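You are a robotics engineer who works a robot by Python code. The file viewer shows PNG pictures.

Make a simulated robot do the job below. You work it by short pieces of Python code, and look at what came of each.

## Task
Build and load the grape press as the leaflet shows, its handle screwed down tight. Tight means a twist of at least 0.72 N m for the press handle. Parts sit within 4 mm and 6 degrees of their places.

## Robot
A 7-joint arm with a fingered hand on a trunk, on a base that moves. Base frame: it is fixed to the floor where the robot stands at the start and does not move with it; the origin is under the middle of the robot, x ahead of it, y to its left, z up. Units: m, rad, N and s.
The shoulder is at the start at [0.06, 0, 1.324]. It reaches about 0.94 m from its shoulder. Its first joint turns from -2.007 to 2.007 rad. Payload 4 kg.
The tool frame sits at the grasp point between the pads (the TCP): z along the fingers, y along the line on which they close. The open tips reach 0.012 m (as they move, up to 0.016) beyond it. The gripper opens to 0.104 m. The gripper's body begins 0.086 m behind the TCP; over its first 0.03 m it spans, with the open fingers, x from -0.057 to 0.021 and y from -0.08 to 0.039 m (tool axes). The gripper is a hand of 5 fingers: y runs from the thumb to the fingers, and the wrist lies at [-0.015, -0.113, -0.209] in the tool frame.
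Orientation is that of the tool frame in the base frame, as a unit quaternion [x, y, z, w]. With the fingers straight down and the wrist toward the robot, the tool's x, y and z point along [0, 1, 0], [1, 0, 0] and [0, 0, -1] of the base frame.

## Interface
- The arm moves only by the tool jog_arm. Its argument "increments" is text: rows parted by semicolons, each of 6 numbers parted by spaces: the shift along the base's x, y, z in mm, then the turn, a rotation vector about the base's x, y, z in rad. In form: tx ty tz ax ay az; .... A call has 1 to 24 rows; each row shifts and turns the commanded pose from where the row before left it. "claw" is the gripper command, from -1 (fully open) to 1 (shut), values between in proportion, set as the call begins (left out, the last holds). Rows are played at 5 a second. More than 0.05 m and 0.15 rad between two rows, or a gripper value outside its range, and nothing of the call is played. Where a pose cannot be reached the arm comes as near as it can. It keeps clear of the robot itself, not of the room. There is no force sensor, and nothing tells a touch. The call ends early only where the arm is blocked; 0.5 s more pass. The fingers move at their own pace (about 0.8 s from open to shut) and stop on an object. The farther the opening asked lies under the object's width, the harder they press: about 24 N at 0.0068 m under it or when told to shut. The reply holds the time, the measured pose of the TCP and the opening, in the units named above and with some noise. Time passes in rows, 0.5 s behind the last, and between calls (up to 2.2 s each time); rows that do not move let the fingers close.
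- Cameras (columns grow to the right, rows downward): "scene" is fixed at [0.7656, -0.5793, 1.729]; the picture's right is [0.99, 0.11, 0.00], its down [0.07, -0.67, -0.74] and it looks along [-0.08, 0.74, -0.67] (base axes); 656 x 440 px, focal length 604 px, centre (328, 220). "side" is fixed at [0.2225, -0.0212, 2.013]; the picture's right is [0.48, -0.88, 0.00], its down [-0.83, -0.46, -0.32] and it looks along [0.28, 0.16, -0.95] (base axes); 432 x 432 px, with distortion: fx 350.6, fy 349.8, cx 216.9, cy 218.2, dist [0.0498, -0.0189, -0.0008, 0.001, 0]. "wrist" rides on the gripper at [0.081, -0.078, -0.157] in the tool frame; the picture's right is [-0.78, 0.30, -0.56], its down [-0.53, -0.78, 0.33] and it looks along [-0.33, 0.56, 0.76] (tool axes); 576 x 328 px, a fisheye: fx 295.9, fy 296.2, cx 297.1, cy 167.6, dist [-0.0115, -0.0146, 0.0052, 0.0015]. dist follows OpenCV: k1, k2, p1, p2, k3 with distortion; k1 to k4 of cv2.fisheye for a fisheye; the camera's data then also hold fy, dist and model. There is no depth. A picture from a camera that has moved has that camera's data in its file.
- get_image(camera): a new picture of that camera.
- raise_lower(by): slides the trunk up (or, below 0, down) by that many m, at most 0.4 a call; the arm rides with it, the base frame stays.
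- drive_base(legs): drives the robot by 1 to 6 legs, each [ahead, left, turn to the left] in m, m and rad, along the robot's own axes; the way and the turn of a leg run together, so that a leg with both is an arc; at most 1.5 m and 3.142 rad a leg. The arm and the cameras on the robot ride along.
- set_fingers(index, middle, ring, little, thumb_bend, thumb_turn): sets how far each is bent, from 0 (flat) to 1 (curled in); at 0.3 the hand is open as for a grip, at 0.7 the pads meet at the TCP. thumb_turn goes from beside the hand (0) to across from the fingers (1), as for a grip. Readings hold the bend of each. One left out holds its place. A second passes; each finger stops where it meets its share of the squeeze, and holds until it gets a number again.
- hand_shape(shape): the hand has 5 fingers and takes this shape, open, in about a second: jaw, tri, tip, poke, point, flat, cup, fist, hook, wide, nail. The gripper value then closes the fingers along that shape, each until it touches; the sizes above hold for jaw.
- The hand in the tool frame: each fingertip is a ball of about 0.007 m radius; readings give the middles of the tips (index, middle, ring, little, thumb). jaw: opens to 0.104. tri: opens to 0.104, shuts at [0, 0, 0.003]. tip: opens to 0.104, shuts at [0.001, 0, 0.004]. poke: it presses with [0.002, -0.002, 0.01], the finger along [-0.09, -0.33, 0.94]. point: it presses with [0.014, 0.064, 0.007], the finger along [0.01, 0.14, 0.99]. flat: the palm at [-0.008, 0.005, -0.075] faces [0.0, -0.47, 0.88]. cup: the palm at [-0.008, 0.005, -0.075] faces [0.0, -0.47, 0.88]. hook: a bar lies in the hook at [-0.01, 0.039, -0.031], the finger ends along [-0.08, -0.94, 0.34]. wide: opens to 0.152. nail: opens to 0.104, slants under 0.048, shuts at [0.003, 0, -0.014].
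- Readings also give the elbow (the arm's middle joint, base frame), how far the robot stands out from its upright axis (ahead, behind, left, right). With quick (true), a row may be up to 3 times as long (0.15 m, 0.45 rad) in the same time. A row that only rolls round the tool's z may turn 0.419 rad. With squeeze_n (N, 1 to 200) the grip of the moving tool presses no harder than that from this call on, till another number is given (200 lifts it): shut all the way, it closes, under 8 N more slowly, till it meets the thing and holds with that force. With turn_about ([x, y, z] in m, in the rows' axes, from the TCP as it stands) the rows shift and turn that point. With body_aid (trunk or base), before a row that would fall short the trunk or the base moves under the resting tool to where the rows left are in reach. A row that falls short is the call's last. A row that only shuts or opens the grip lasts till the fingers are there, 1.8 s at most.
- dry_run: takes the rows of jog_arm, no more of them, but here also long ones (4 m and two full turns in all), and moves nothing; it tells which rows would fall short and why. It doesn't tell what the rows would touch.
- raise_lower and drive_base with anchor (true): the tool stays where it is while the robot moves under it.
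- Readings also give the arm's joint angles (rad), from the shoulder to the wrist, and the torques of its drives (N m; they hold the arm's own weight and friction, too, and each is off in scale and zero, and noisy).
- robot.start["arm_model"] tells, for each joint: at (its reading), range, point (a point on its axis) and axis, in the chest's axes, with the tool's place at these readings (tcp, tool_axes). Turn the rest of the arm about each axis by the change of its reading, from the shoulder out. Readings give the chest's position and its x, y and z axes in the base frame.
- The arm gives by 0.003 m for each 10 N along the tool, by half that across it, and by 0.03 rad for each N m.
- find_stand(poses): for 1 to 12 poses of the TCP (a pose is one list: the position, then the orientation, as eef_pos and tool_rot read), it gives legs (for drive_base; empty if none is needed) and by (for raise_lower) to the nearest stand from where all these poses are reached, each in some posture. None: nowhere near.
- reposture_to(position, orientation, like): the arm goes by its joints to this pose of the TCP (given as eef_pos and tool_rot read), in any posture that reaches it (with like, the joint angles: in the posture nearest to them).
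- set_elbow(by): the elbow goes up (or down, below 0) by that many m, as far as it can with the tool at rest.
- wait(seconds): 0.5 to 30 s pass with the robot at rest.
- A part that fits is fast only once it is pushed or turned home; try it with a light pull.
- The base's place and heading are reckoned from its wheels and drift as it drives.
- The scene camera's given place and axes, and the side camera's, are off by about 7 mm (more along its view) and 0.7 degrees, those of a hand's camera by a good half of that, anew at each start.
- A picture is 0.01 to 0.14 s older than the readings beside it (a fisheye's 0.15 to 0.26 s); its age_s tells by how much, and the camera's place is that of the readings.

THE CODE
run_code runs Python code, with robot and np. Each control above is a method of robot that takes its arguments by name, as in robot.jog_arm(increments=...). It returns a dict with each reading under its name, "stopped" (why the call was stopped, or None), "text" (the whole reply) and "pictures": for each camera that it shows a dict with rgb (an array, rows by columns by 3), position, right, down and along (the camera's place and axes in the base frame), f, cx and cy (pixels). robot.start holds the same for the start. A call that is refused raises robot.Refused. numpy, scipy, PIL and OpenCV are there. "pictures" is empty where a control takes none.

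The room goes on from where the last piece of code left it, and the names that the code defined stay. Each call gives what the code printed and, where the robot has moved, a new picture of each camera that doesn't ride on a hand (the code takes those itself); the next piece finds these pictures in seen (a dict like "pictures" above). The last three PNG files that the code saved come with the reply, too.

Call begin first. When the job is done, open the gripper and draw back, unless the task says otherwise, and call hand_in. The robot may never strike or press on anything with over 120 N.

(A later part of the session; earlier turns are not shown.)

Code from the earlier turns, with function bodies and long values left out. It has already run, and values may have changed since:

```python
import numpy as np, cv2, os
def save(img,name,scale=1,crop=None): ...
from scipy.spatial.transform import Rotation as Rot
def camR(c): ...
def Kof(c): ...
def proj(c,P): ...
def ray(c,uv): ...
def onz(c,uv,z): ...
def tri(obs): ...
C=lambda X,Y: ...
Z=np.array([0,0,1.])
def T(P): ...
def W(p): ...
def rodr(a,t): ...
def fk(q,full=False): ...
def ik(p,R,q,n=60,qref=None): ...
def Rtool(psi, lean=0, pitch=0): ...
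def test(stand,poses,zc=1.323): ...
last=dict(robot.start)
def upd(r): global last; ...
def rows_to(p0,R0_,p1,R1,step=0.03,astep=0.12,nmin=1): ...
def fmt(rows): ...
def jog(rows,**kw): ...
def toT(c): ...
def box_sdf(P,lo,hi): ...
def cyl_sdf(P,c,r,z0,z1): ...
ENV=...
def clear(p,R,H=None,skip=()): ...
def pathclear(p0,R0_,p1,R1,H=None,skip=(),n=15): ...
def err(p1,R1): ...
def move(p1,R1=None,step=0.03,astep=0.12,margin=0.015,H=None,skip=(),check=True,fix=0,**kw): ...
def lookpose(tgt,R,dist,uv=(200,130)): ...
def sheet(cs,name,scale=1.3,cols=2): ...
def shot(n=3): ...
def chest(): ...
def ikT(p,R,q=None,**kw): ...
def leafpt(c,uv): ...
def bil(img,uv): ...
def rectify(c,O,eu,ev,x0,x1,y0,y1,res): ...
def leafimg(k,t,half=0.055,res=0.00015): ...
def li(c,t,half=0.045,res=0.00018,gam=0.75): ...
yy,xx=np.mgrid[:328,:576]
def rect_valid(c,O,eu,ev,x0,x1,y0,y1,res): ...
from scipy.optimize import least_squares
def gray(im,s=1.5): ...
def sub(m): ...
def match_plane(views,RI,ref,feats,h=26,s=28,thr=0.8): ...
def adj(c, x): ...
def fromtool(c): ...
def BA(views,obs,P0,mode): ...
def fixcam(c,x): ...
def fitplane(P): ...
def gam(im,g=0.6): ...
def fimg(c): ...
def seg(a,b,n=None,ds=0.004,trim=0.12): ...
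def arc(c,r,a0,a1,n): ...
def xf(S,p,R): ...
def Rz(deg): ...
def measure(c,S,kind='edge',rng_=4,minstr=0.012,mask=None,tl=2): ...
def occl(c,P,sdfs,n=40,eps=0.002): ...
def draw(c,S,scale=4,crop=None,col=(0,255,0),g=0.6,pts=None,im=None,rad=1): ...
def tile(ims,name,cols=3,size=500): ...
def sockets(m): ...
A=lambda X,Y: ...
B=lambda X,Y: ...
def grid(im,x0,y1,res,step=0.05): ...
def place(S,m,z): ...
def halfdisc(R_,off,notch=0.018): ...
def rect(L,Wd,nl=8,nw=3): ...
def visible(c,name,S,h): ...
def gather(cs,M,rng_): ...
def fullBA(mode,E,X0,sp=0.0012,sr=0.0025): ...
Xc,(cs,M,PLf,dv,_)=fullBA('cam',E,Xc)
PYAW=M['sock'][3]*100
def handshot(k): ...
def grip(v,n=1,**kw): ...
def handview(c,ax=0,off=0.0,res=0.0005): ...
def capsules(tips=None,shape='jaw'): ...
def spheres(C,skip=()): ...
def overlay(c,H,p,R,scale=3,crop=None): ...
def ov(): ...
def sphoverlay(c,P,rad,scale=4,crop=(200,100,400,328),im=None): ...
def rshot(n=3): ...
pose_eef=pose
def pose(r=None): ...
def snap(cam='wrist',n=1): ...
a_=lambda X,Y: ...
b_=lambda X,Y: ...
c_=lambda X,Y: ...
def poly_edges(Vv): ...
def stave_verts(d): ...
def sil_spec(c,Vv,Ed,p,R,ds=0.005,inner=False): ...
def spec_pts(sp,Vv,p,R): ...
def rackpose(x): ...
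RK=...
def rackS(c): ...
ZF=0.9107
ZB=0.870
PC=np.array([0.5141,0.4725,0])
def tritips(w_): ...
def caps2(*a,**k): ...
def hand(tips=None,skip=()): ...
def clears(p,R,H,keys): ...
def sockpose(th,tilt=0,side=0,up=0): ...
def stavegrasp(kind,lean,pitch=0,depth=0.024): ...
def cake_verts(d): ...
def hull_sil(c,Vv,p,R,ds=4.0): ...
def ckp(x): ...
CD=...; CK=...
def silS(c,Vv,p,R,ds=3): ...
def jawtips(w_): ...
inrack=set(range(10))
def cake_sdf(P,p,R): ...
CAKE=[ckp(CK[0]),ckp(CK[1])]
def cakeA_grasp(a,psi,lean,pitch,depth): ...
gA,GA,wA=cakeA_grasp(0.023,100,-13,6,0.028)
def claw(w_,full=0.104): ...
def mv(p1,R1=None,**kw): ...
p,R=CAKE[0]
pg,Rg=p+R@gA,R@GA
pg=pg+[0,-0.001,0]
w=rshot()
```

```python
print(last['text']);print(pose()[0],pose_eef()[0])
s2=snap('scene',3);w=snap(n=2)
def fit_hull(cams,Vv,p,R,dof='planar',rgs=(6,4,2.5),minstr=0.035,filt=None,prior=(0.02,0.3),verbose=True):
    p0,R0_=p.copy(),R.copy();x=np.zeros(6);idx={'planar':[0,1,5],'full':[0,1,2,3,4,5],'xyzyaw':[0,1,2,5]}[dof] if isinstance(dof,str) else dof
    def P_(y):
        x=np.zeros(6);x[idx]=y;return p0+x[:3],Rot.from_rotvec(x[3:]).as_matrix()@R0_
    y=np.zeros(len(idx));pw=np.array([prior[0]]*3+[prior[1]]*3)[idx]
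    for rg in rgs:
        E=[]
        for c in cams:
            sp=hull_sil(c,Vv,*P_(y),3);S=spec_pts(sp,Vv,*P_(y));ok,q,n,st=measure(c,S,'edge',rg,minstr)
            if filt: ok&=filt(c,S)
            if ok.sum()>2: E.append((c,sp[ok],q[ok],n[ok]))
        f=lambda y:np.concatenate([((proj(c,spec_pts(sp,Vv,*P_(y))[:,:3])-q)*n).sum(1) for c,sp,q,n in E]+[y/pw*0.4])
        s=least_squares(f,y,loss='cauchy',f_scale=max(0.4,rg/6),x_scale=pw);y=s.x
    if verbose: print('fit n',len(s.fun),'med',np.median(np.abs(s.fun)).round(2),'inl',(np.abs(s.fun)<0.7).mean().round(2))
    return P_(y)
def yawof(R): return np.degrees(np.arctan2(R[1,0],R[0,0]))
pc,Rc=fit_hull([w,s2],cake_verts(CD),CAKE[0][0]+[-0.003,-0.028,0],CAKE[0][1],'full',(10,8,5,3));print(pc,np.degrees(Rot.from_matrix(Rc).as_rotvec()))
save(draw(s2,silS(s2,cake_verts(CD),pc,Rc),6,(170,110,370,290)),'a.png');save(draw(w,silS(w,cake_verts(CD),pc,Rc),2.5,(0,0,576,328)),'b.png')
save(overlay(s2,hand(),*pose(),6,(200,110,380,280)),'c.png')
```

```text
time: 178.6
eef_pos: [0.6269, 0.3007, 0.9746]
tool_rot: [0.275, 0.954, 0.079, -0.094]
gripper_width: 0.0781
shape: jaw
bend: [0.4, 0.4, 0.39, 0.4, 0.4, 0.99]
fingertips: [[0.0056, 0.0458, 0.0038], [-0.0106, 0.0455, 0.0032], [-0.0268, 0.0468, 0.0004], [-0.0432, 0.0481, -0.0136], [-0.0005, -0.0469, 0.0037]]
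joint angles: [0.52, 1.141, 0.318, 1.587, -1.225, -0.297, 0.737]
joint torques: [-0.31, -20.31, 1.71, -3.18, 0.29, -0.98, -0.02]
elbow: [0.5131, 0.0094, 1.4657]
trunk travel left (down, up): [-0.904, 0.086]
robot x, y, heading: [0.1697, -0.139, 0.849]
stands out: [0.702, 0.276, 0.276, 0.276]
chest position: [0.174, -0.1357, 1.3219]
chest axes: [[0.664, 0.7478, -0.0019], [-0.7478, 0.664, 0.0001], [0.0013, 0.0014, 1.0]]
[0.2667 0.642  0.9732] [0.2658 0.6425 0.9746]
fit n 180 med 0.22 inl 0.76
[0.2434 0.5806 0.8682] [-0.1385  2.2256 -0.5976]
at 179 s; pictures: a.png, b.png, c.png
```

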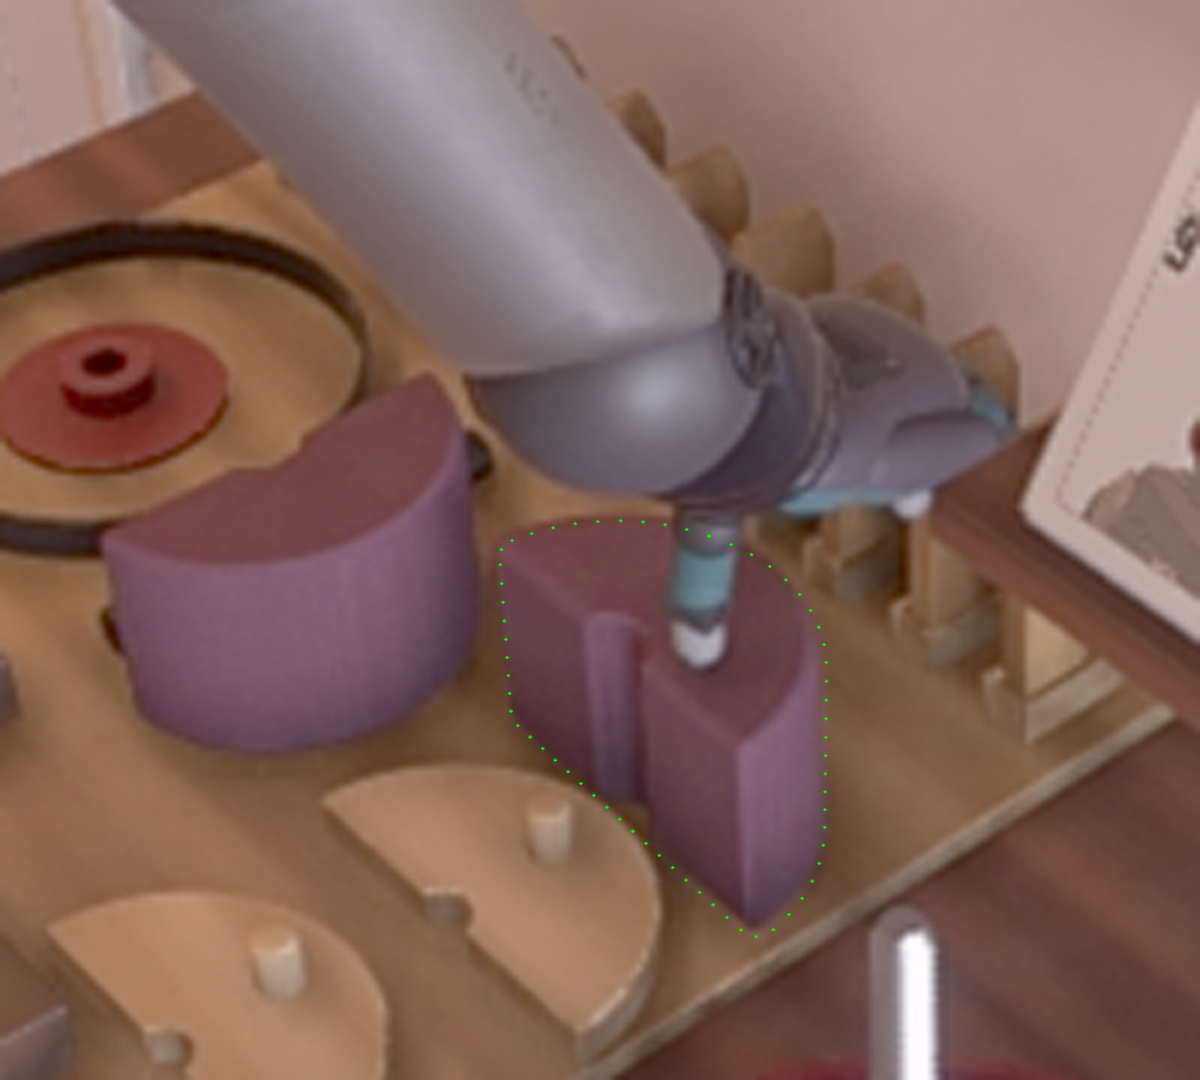

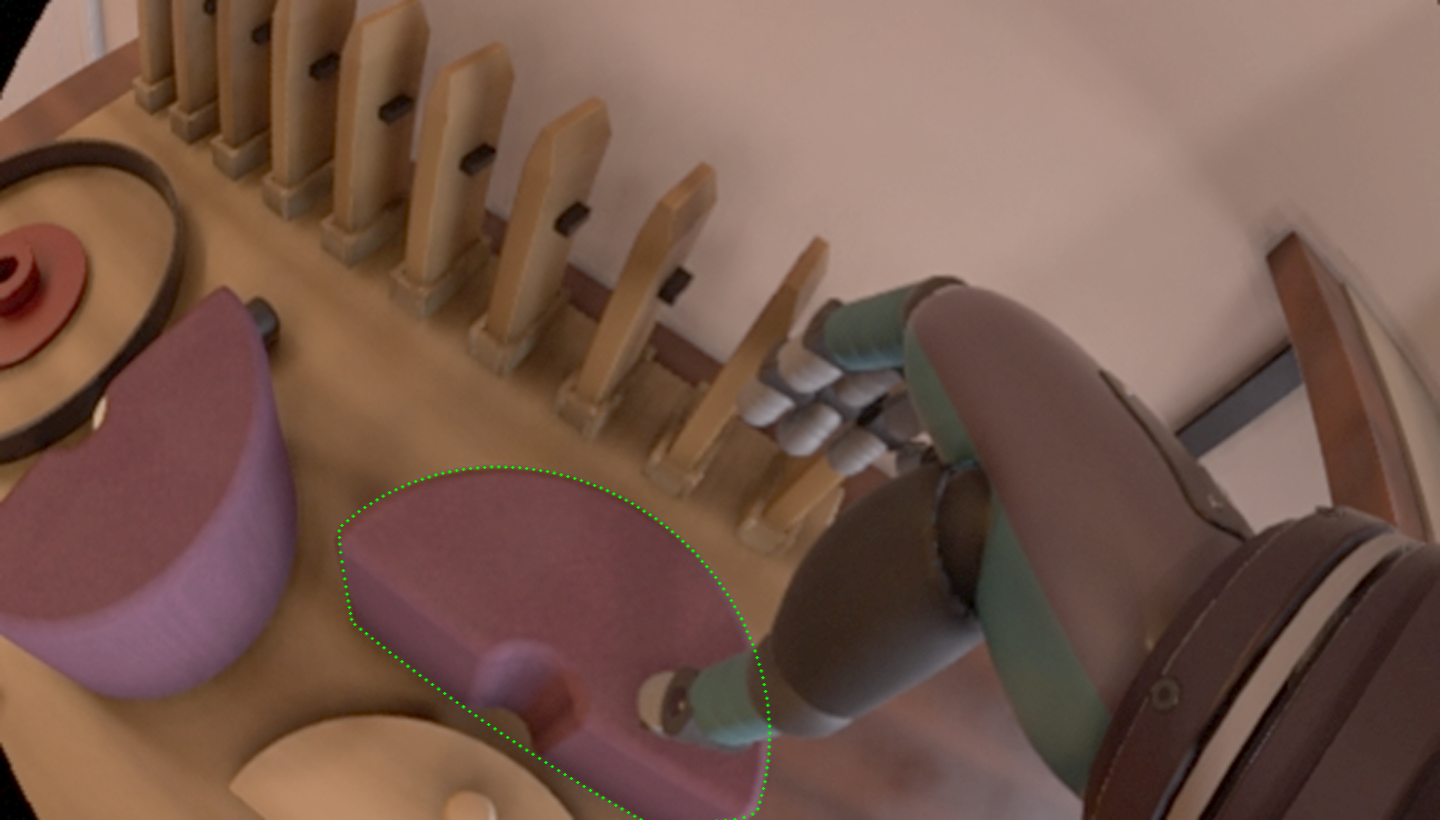

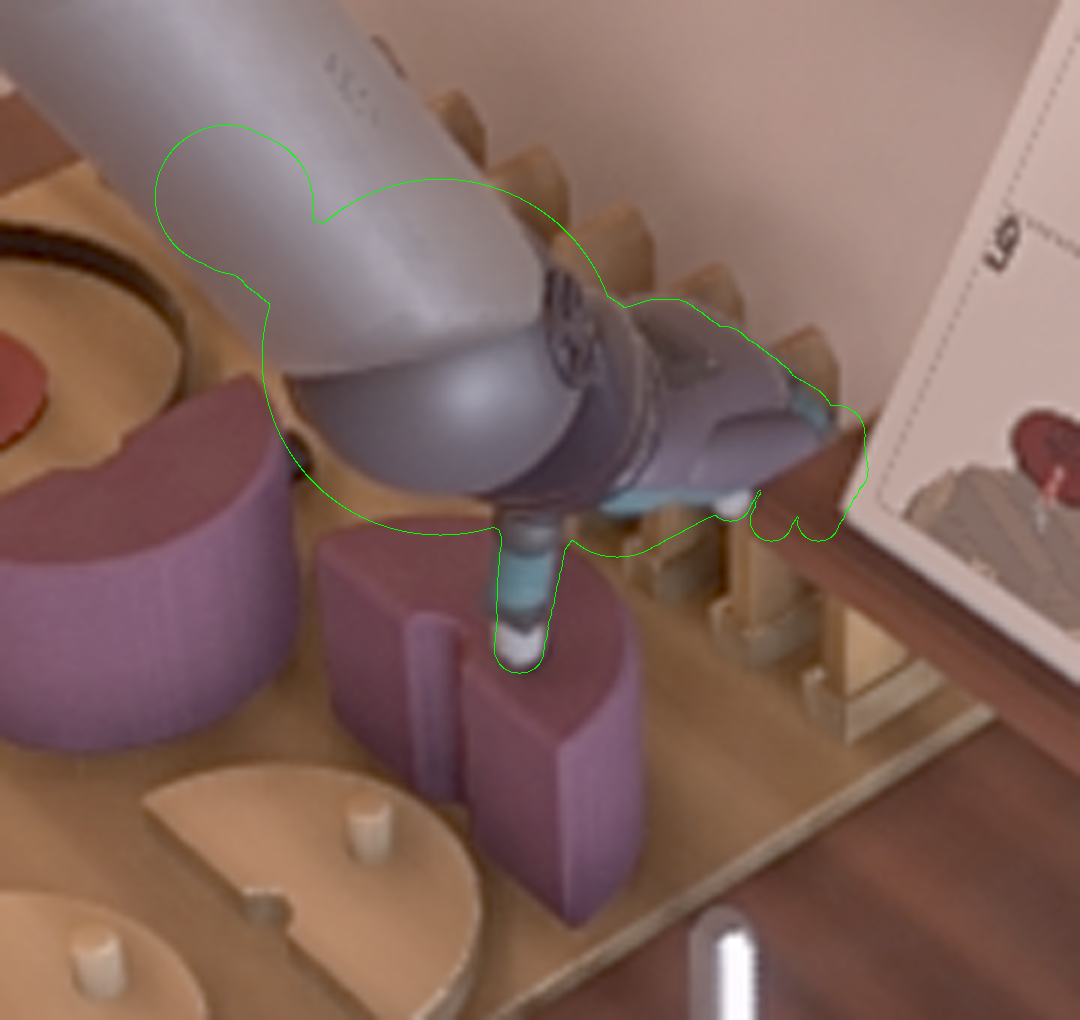

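```python
pc,Rc=fit_hull([w,s2],cake_verts(CD),np.r_[pc[:2],ZB],Rz(yawof(Rc)),'planar',(4,3,2));print(pc,yawof(Rc));CAKE[0]=(pc,Rc)
pg,Rg=pc+Rc@gA,Rc@GA
grip(claw(0.086),2)
p,R=pose();mv(p+[0,-0.003,0.012],R,margin=0.001);mv(pg+[0,0,0.05],Rg,step=0.015,margin=0.002)
w=rshot();s2=snap('scene');pc2,Rc2=fit_hull([w,s2],cake_verts(CD),pc,Rc,'planar',(4,3,2));print(pc2,yawof(Rc2))
assert np.linalg.norm(pc2-pc)<0.002
mv(pg+[0,0,0.02],Rg,step=0.01,margin=0.001);mv(pg,Rg,step=0.01,margin=0.001);print(err(pg,Rg))
w=rshot();s2=snap('scene');pc2,Rc2=fit_hull([w,s2],cake_verts(CD),pc,Rc,'planar',(4,3,2));print(pc2,yawof(Rc2))
save(draw(w,silS(w,cake_verts(CD),pc2,Rc2),2.5,(0,0,576,328)),'a.png')
```

```text
fit n 166 med 0.33 inl 0.71
[0.2455 0.5797 0.87  ] -1.2345077114246266
fit n 143 med 0.22 inl 0.83
[0.243  0.5806 0.87  ] -0.7326987793671238
Traceback (most recent call last):
  File "code37", line 7, in <module>
    assert np.linalg.norm(pc2-pc)<0.002
           ^^^^^^^^^^^^^^^^^^^^^^^^^^^^
AssertionError
at 182 s; pictures: scene, side
```

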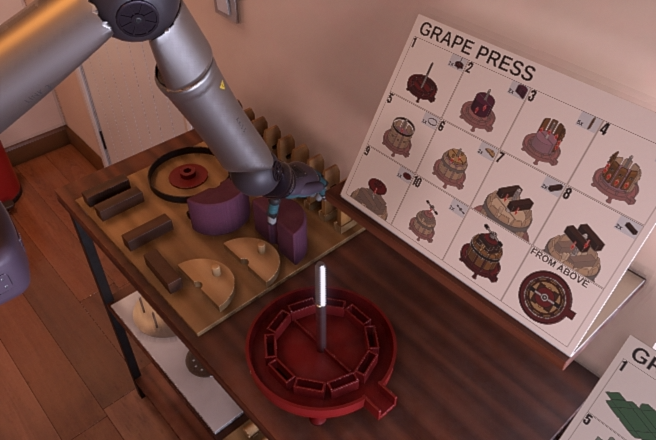

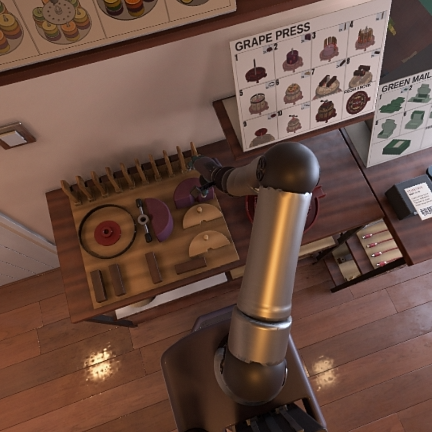

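```python
def handmask(c,grow=0.003):
    H=spheres([k for k in caps2(c['tips']) if k[4] not in('cam','wrist')]);p,R=c['hand'];P=H[:,:3]@R.T+p
    uv=proj(c,P);dist=np.linalg.norm(P-c['position'],axis=1);rad=np.arcsin(np.minimum(0.95,(H[:,3]+grow)/dist))*c['f']*1.04
    m=np.zeros(c['rgb'].shape[:2],np.uint8)
    for (u,v),r_ in zip(uv,rad): cv2.circle(m,(int(u),int(v)),int(r_+1),255,-1)
    if c.get('model')=='fisheye': m[np.hypot(xx-297,yy-167.6)>300]=255
    return m
def look(n=2,wait=0.6):
    if wait: upd(robot.wait(seconds=wait))
    w=snap(n=n);w['mask']=handmask(w);s2=snap('scene',n);s2['hand']=w['hand'];s2['mask']=None
    m=handmask(dict(s2,tips=w['tips']));s2['mask']=m
    return w,s2
_measure=measure
def measure(c,S,kind='edge',rng_=4,minstr=0.012,mask=None,tl=2):
    return _measure(c,S,kind,rng_,minstr,c.get('mask') if mask is None else mask,tl)
w,s2=look()
pw,Rw=fit_hull([w],cake_verts(CD),pc2,Rc2,'planar',(4,3,2));ps,Rs=fit_hull([s2],cake_verts(CD),pc2,Rc2,'planar',(3,2));print(pw,yawof(Rw),ps,yawof(Rs))
CAKE[0]=(pw,Rw);pg,Rg=pw+Rw@gA,Rw@GA
mv(pg+[0,0,0.04],Rg,step=0.01,margin=0.001);mv(pg,Rg,step=0.01,margin=0.001);print(err(pg,Rg))
w,s2=look();pw2,Rw2=fit_hull([w],cake_verts(CD),pw,Rw,'planar',(4,3,2));print(pw2,yawof(Rw2))
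im=draw(w,silS(w,cake_verts(CD),pw2,Rw2),2,(0,0,576,328));mk_=cv2.resize(w['mask'],None,fx=2,fy=2);im[cv2.Canny(mk_,50,100)>0]=(255,0,0);save(im,'a.png')
```

```text
fit n 95 med 0.18 inl 0.95
fit n 51 med 0.22 inl 0.88
[0.2428 0.5805 0.87  ] -0.6607585094047496 [0.2431 0.5806 0.87  ] -1.0754374283671517
(array([-1.6103, -0.1446, -0.3416]), array([-0.2062, -0.0244, -0.1053]))
fit n 91 med 0.25 inl 0.82
[0.2431 0.5815 0.87  ] 0.6651262860455807
at 185 s; pictures: scene, side, a.png
```

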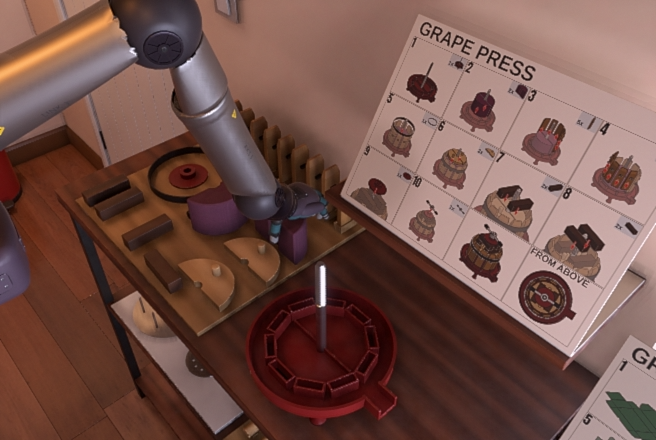

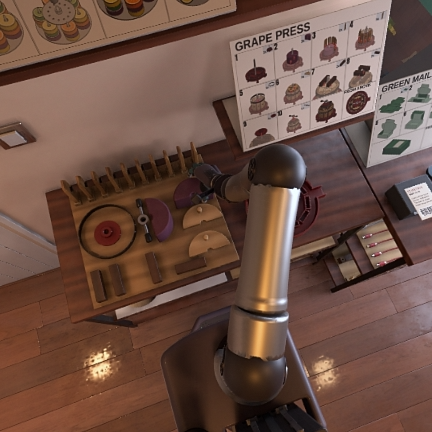

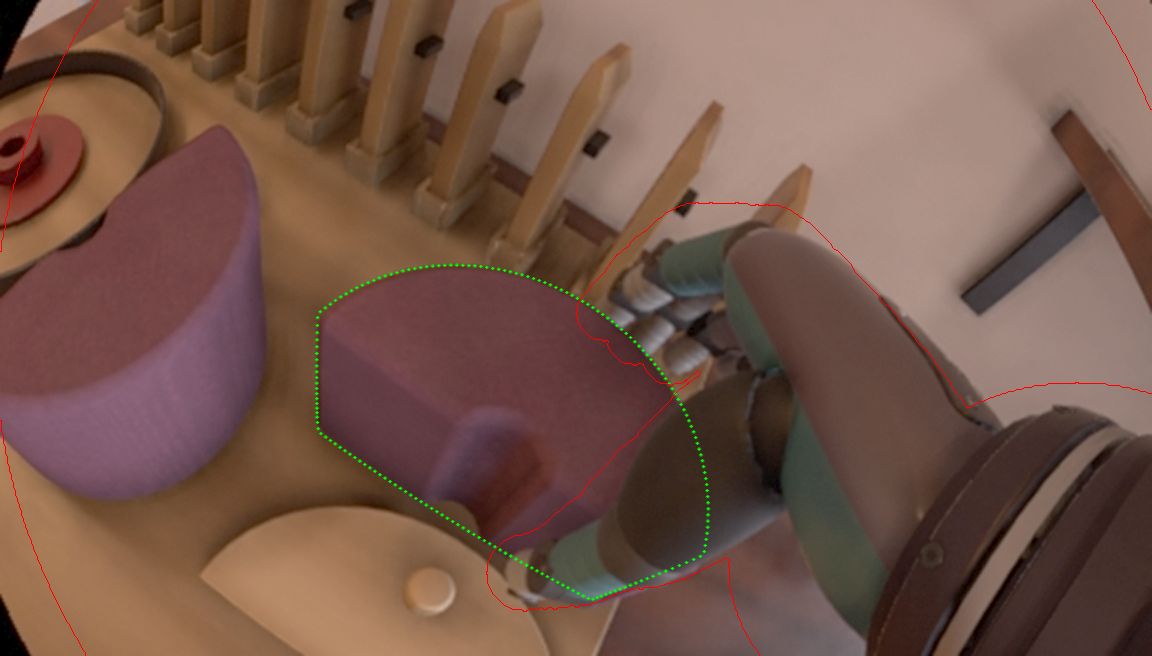

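```python
r=grip(1,4);print(r['gripper_width'],r['bend'],r['fingertips'],r['joint torques'])
w,s2=look();pw,Rw=fit_hull([w],cake_verts(CD),pw2,Rw2,'planar',(5,3,2));print(pw,yawof(Rw))
def rel(ph,Rh,po,Ro): return Rh.T@(po-ph),Rh.T@Ro
def ab(ph,Rh,pr,Rr): return ph+Rh@pr,Rh@Rr
def handfor(po,Ro,pr,Rr): Rh=Ro@Rr.T;return po-Rh@pr,Rh
def rv_(R): return np.degrees(Rot.from_matrix(R).as_rotvec()).round(2)
held=rel(*w['hand'],pw,Rw)
p,R=pose();r=mv(p+[0,0,0.02],R,step=0.006,skip=('cakes',));print(r['gripper_width'],r['bend'],r['fingertips'],r['joint torques'])
w,s2=look();pw,Rw=fit_hull([w,s2],cake_verts(CD),*ab(*w['hand'],*held),'full',(8,5,3,2));print(pw,rv_(Rw))
save(draw(w,silS(w,cake_verts(CD),pw,Rw),2,(0,0,576,328)),'a.png');save(draw(s2,silS(s2,cake_verts(CD),pw,Rw),5,(170,110,370,290)),'b.png')
```

```text
0.0538 [0.46, 0.51, 0.54, 0.45, 0.5, 1.0] [[0.0056, 0.0377, 0.0042], [-0.0109, 0.0319, 0.0029], [-0.0272, 0.0285, -0.0007], [-0.0422, 0.0396, -0.0117], [-0.0007, -0.0366, 0.0034]] [-1.36, -20.22, 2.21, -2.79, 0.14, -1.37, 0.03]
fit n 103 med 0.33 inl 0.93
[0.2443 0.5804 0.87  ] 0.9147216433779042
0.0521 [0.46, 0.51, 0.54, 0.45, 0.53, 1.0] [[0.0046, 0.0375, 0.0037], [-0.0109, 0.0319, 0.0029], [-0.0272, 0.0285, -0.0007], [-0.0422, 0.0396, -0.0117], [-0.0007, -0.0366, 0.0034]] [0.35, -22.04, 2.25, -3.76, 0.35, -1.85, 0.17]
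fit n 145 med 0.15 inl 0.92
[0.2503 0.5826 0.8864] [ 2.31 -6.48  0.05]
at 190 s; pictures: scene, side, a.png, b.png
```

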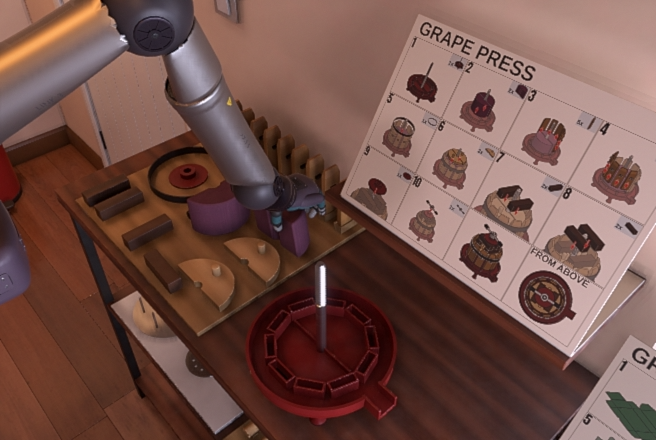

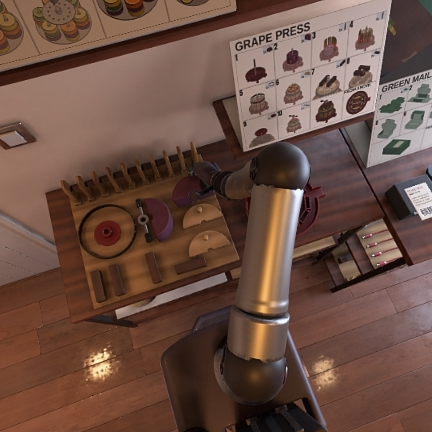

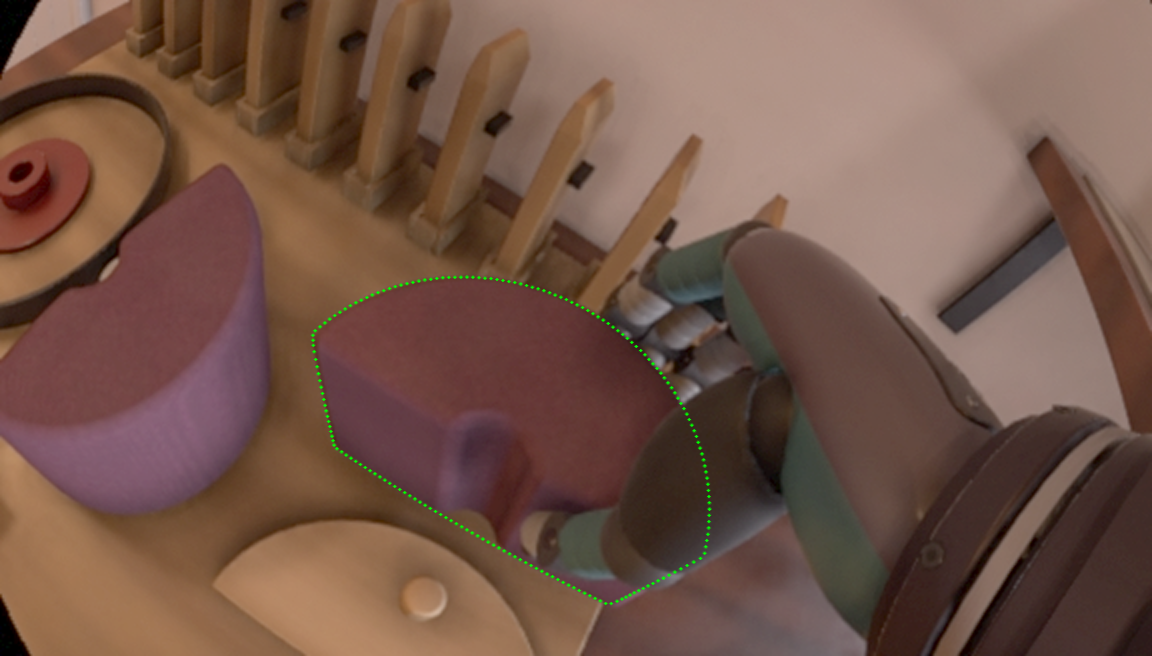

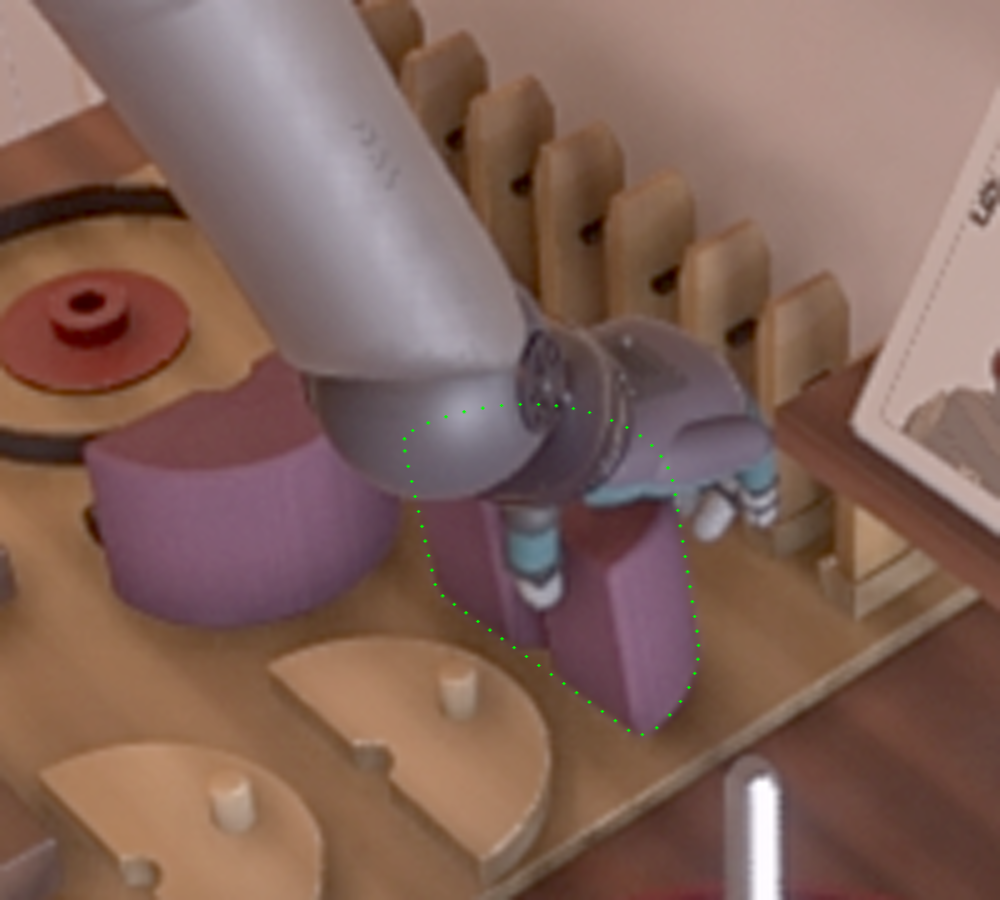

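```python
held=rel(*w['hand'],pw,Rw)
def inhand(Vv,rgs=(5,3,2),use_scene=True,**kw):
    global held
    w,s2=look();po,Ro=fit_hull([w,s2] if use_scene else [w],Vv,*ab(*w['hand'],*held),'full',rgs,**kw);h2=rel(*w['hand'],po,Ro)
    print('obj',po,rv_(Ro),'shift in hand',((h2[0]-held[0])*1000).round(1),rv_(h2[1]@held[1].T),'width',last['gripper_width']);held=h2
    return w,s2,po,Ro
def Hwith(Vv):
    Q=Vv@held[1].T+held[0];return np.vstack([hand(),np.c_[Q,np.zeros(len(Q))]])
def mvobj(po,Ro,Vv,**kw): return mv(*handfor(np.array(po,float),Ro,*held),H=Hwith(Vv),**kw)
CV=cake_verts(CD)
ENV['cakes']=lambda P:cake_sdf(P,*CAKE[1])
upd(robot.wait(seconds=3));w,s2,po,Ro=inhand(CV)
mvobj(po+[0,0,0.05],Rz(0),CV,step=0.01,astep=0.03,skip=('low',));w,s2,po,Ro=inhand(CV)
mvobj([0.26,0.47,0.97],Rz(0),CV,step=0.012);w,s2,po,Ro=inhand(CV)
save(draw(w,silS(w,CV,po,Ro),2,(0,0,576,328)),'a.png')
```

```text
fit n 143 med 0.17 inl 0.9
obj [0.2502 0.5826 0.8868] [ 2.34 -5.96  0.48] shift in hand [ 0.1  0.1 -0.5] [ 0.01  0.55 -0.4 ] width 0.0518
fit n 145 med 0.22 inl 0.84
obj [0.2532 0.5843 0.9366] [ 0.36 -1.37  0.51] shift in hand [-2.6  0.2  1.1] [-0.07 -1.81 -0.52] width 0.0517
fit n 137 med 0.15 inl 0.91
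obj [0.2613 0.4683 0.9732] [ 0.67 -0.35 -0.47] shift in hand [-0.2 -1.  -2.7] [-0.71 -0.18  0.13] width 0.051
at 199 s; pictures: scene, side, a.png
```

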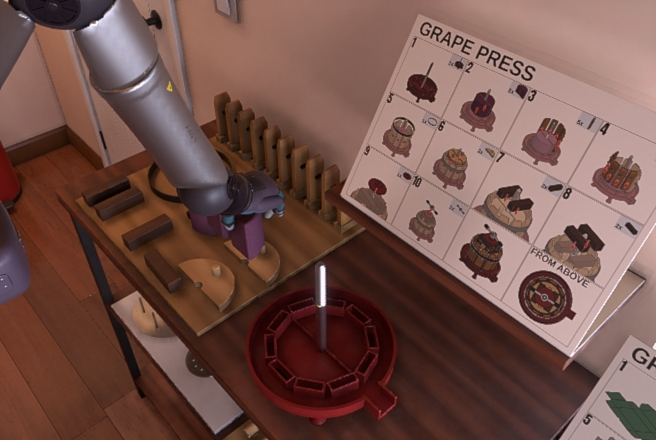

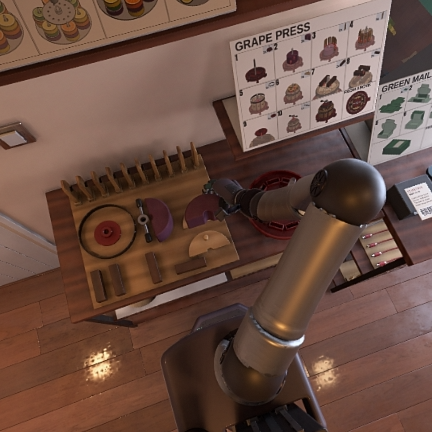

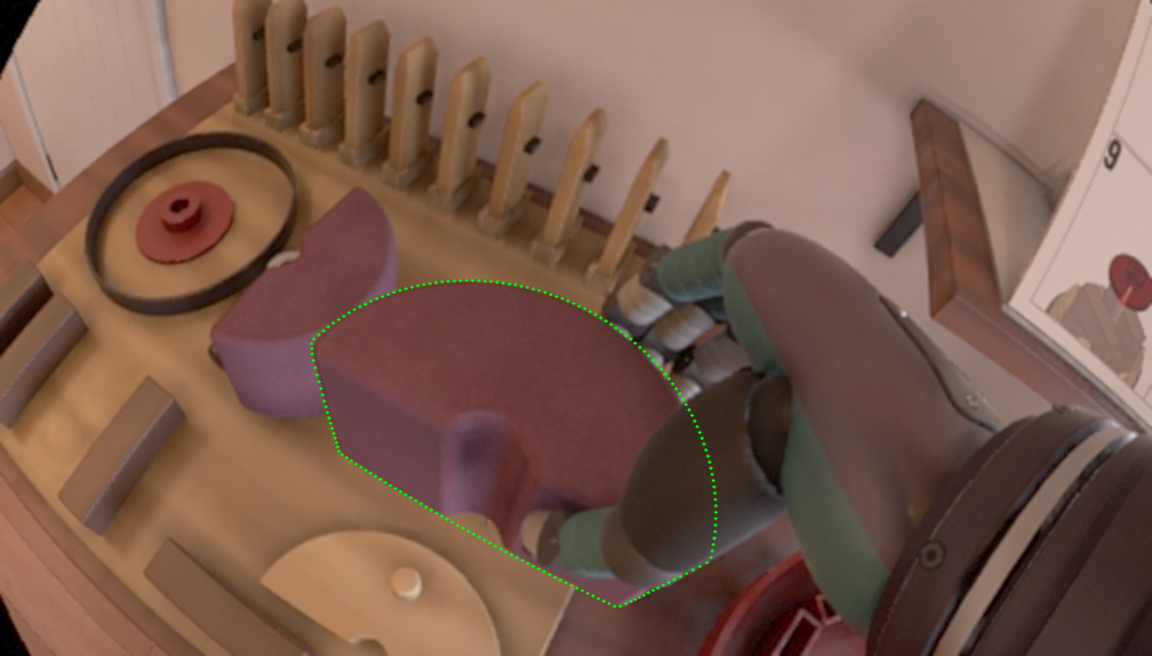

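```python
print(T(last['elbow']),last['joint angles'])
mvobj([0.30,0.45,1.13],Rz(0),CV,step=0.015)
mvobj(PC+[0,0.005,1.13],Rz(PYAW),CV,step=0.015);print(T(last['elbow']),last['joint angles'])
w,s2,po,Ro=inhand(CV)
def spindleS(z0=0.92,z1=1.113): return seg(PC+Z*z0,PC+Z*z1,30,trim=0)
save(draw(w,np.vstack([silS(w,CV,po,Ro),spindleS(),sockets(M['sock'])]),2,(0,0,576,328)),'a.png');save(draw(s2,np.vstack([silS(s2,CV,po,Ro),spindleS()]),4,(230,100,450,380)),'b.png')
```

```text
[0.4125 0.2628 1.5442] [0.798, 0.887, 0.36, 2.039, -1.29, -0.447, 0.726]
[0.4175 0.2102 1.5785] [0.97, 0.763, 0.091, 1.429, -2.271, -1.033, 1.728]
fit n 154 med 0.31 inl 0.75
obj [0.5161 0.4784 1.1232] [-1.24 -5.27  0.56] shift in hand [-4.6  0.9  4.1] [ 1.99 -4.89 -0.06] width 0.0505
at 207 s; pictures: scene, side, a.png, b.png
```

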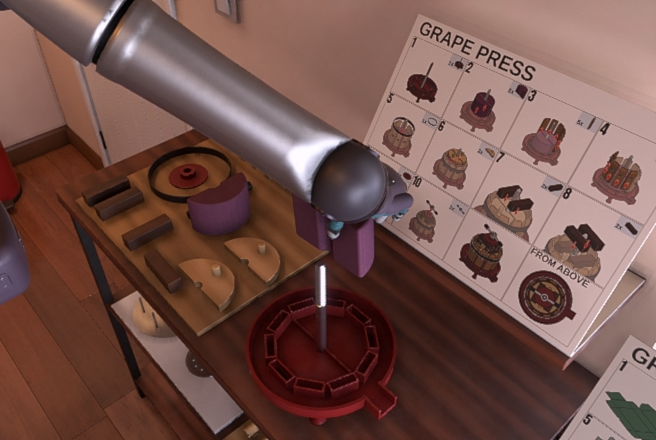

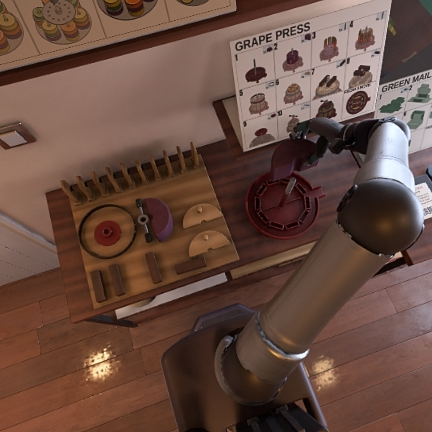

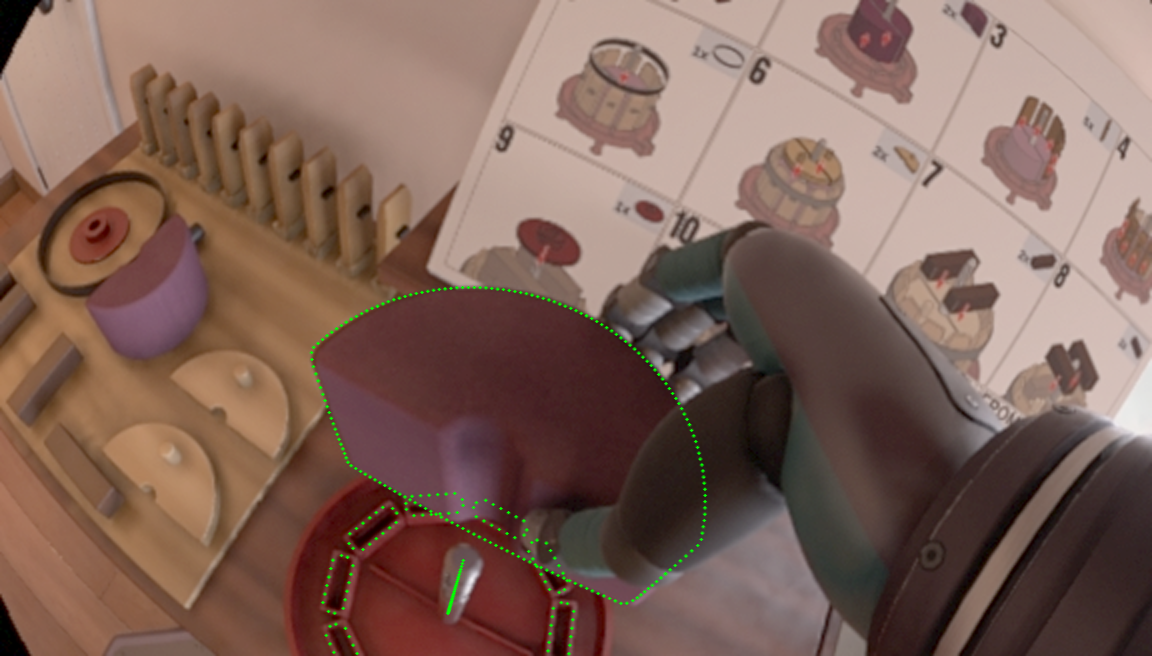

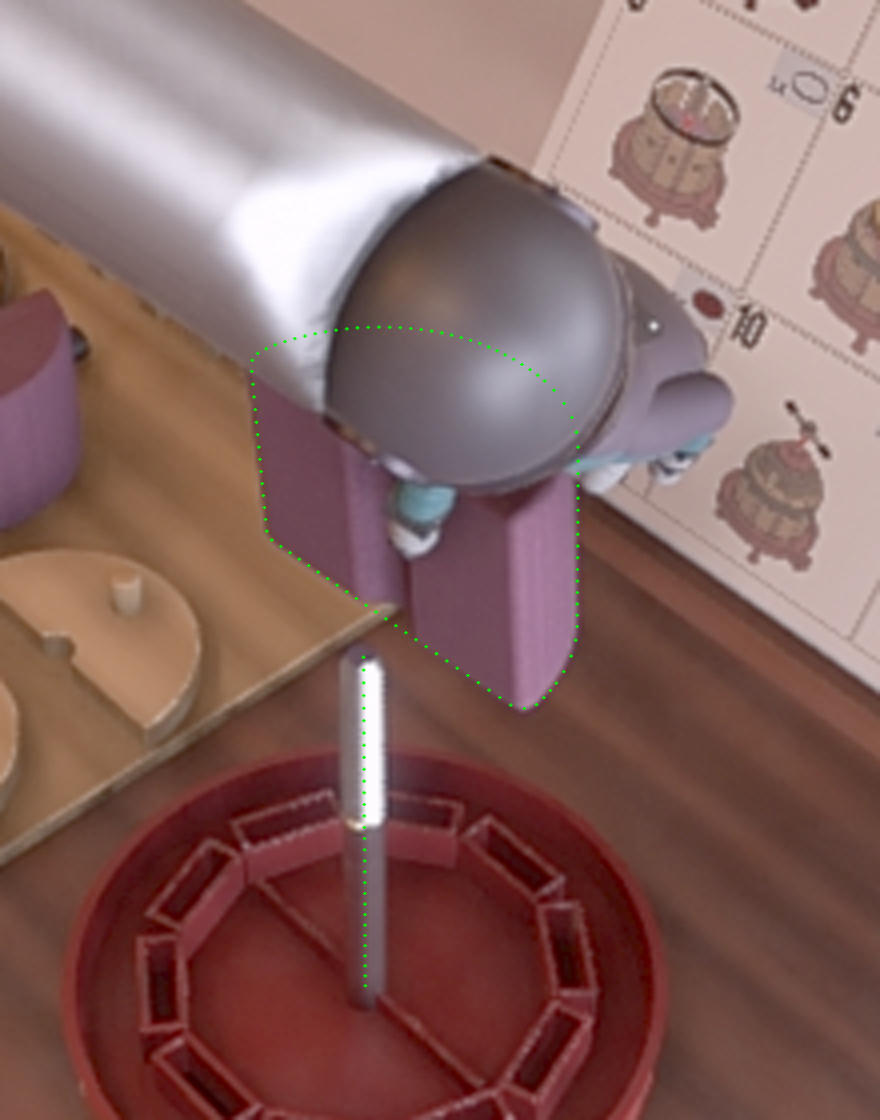

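```python
print('thumb in cake',held[1].T@(np.array(last['fingertips'][4])-held[0]),'index',held[1].T@(np.array(last['fingertips'][0])-held[0]))
ph,Rh=handfor(PC+[0.002,0.006,1.05],Rz(PYAW),*held);print(clears(ph,Rh,hand(),['spindle','shelf']))
mvobj(PC+[0.002,0.007,1.10],Rz(PYAW),CV,step=0.015,astep=0.05,check=False)
mvobj(PC+[0.002,0.006,0.947],Rz(PYAW),CV,step=0.018,check=False)
w,s2,po,Ro=inhand(CV)
save(draw(w,np.vstack([silS(w,CV,po,Ro),spindleS(),sockets(M['sock'])]),2,(0,0,576,328)),'a.png');save(draw(s2,np.vstack([silS(s2,CV,po,Ro),spindleS()]),5,(230,180,450,420)),'b.png')
```

```text
thumb in cake [ 0.0236 -0.0031  0.0609] index [0.0104 0.0705 0.0697]
{'spindle': 9.8, 'shelf': 30.5}
fit n 121 med 0.17 inl 0.9
obj [0.5211 0.4803 0.9499] [ 0.54 -4.26 -0.2 ] shift in hand [-3.8 -0.7 -3.3] [-0.05 -4.11  0.02] width 0.0506
at 210 s; pictures: scene, side, a.png, b.png
```

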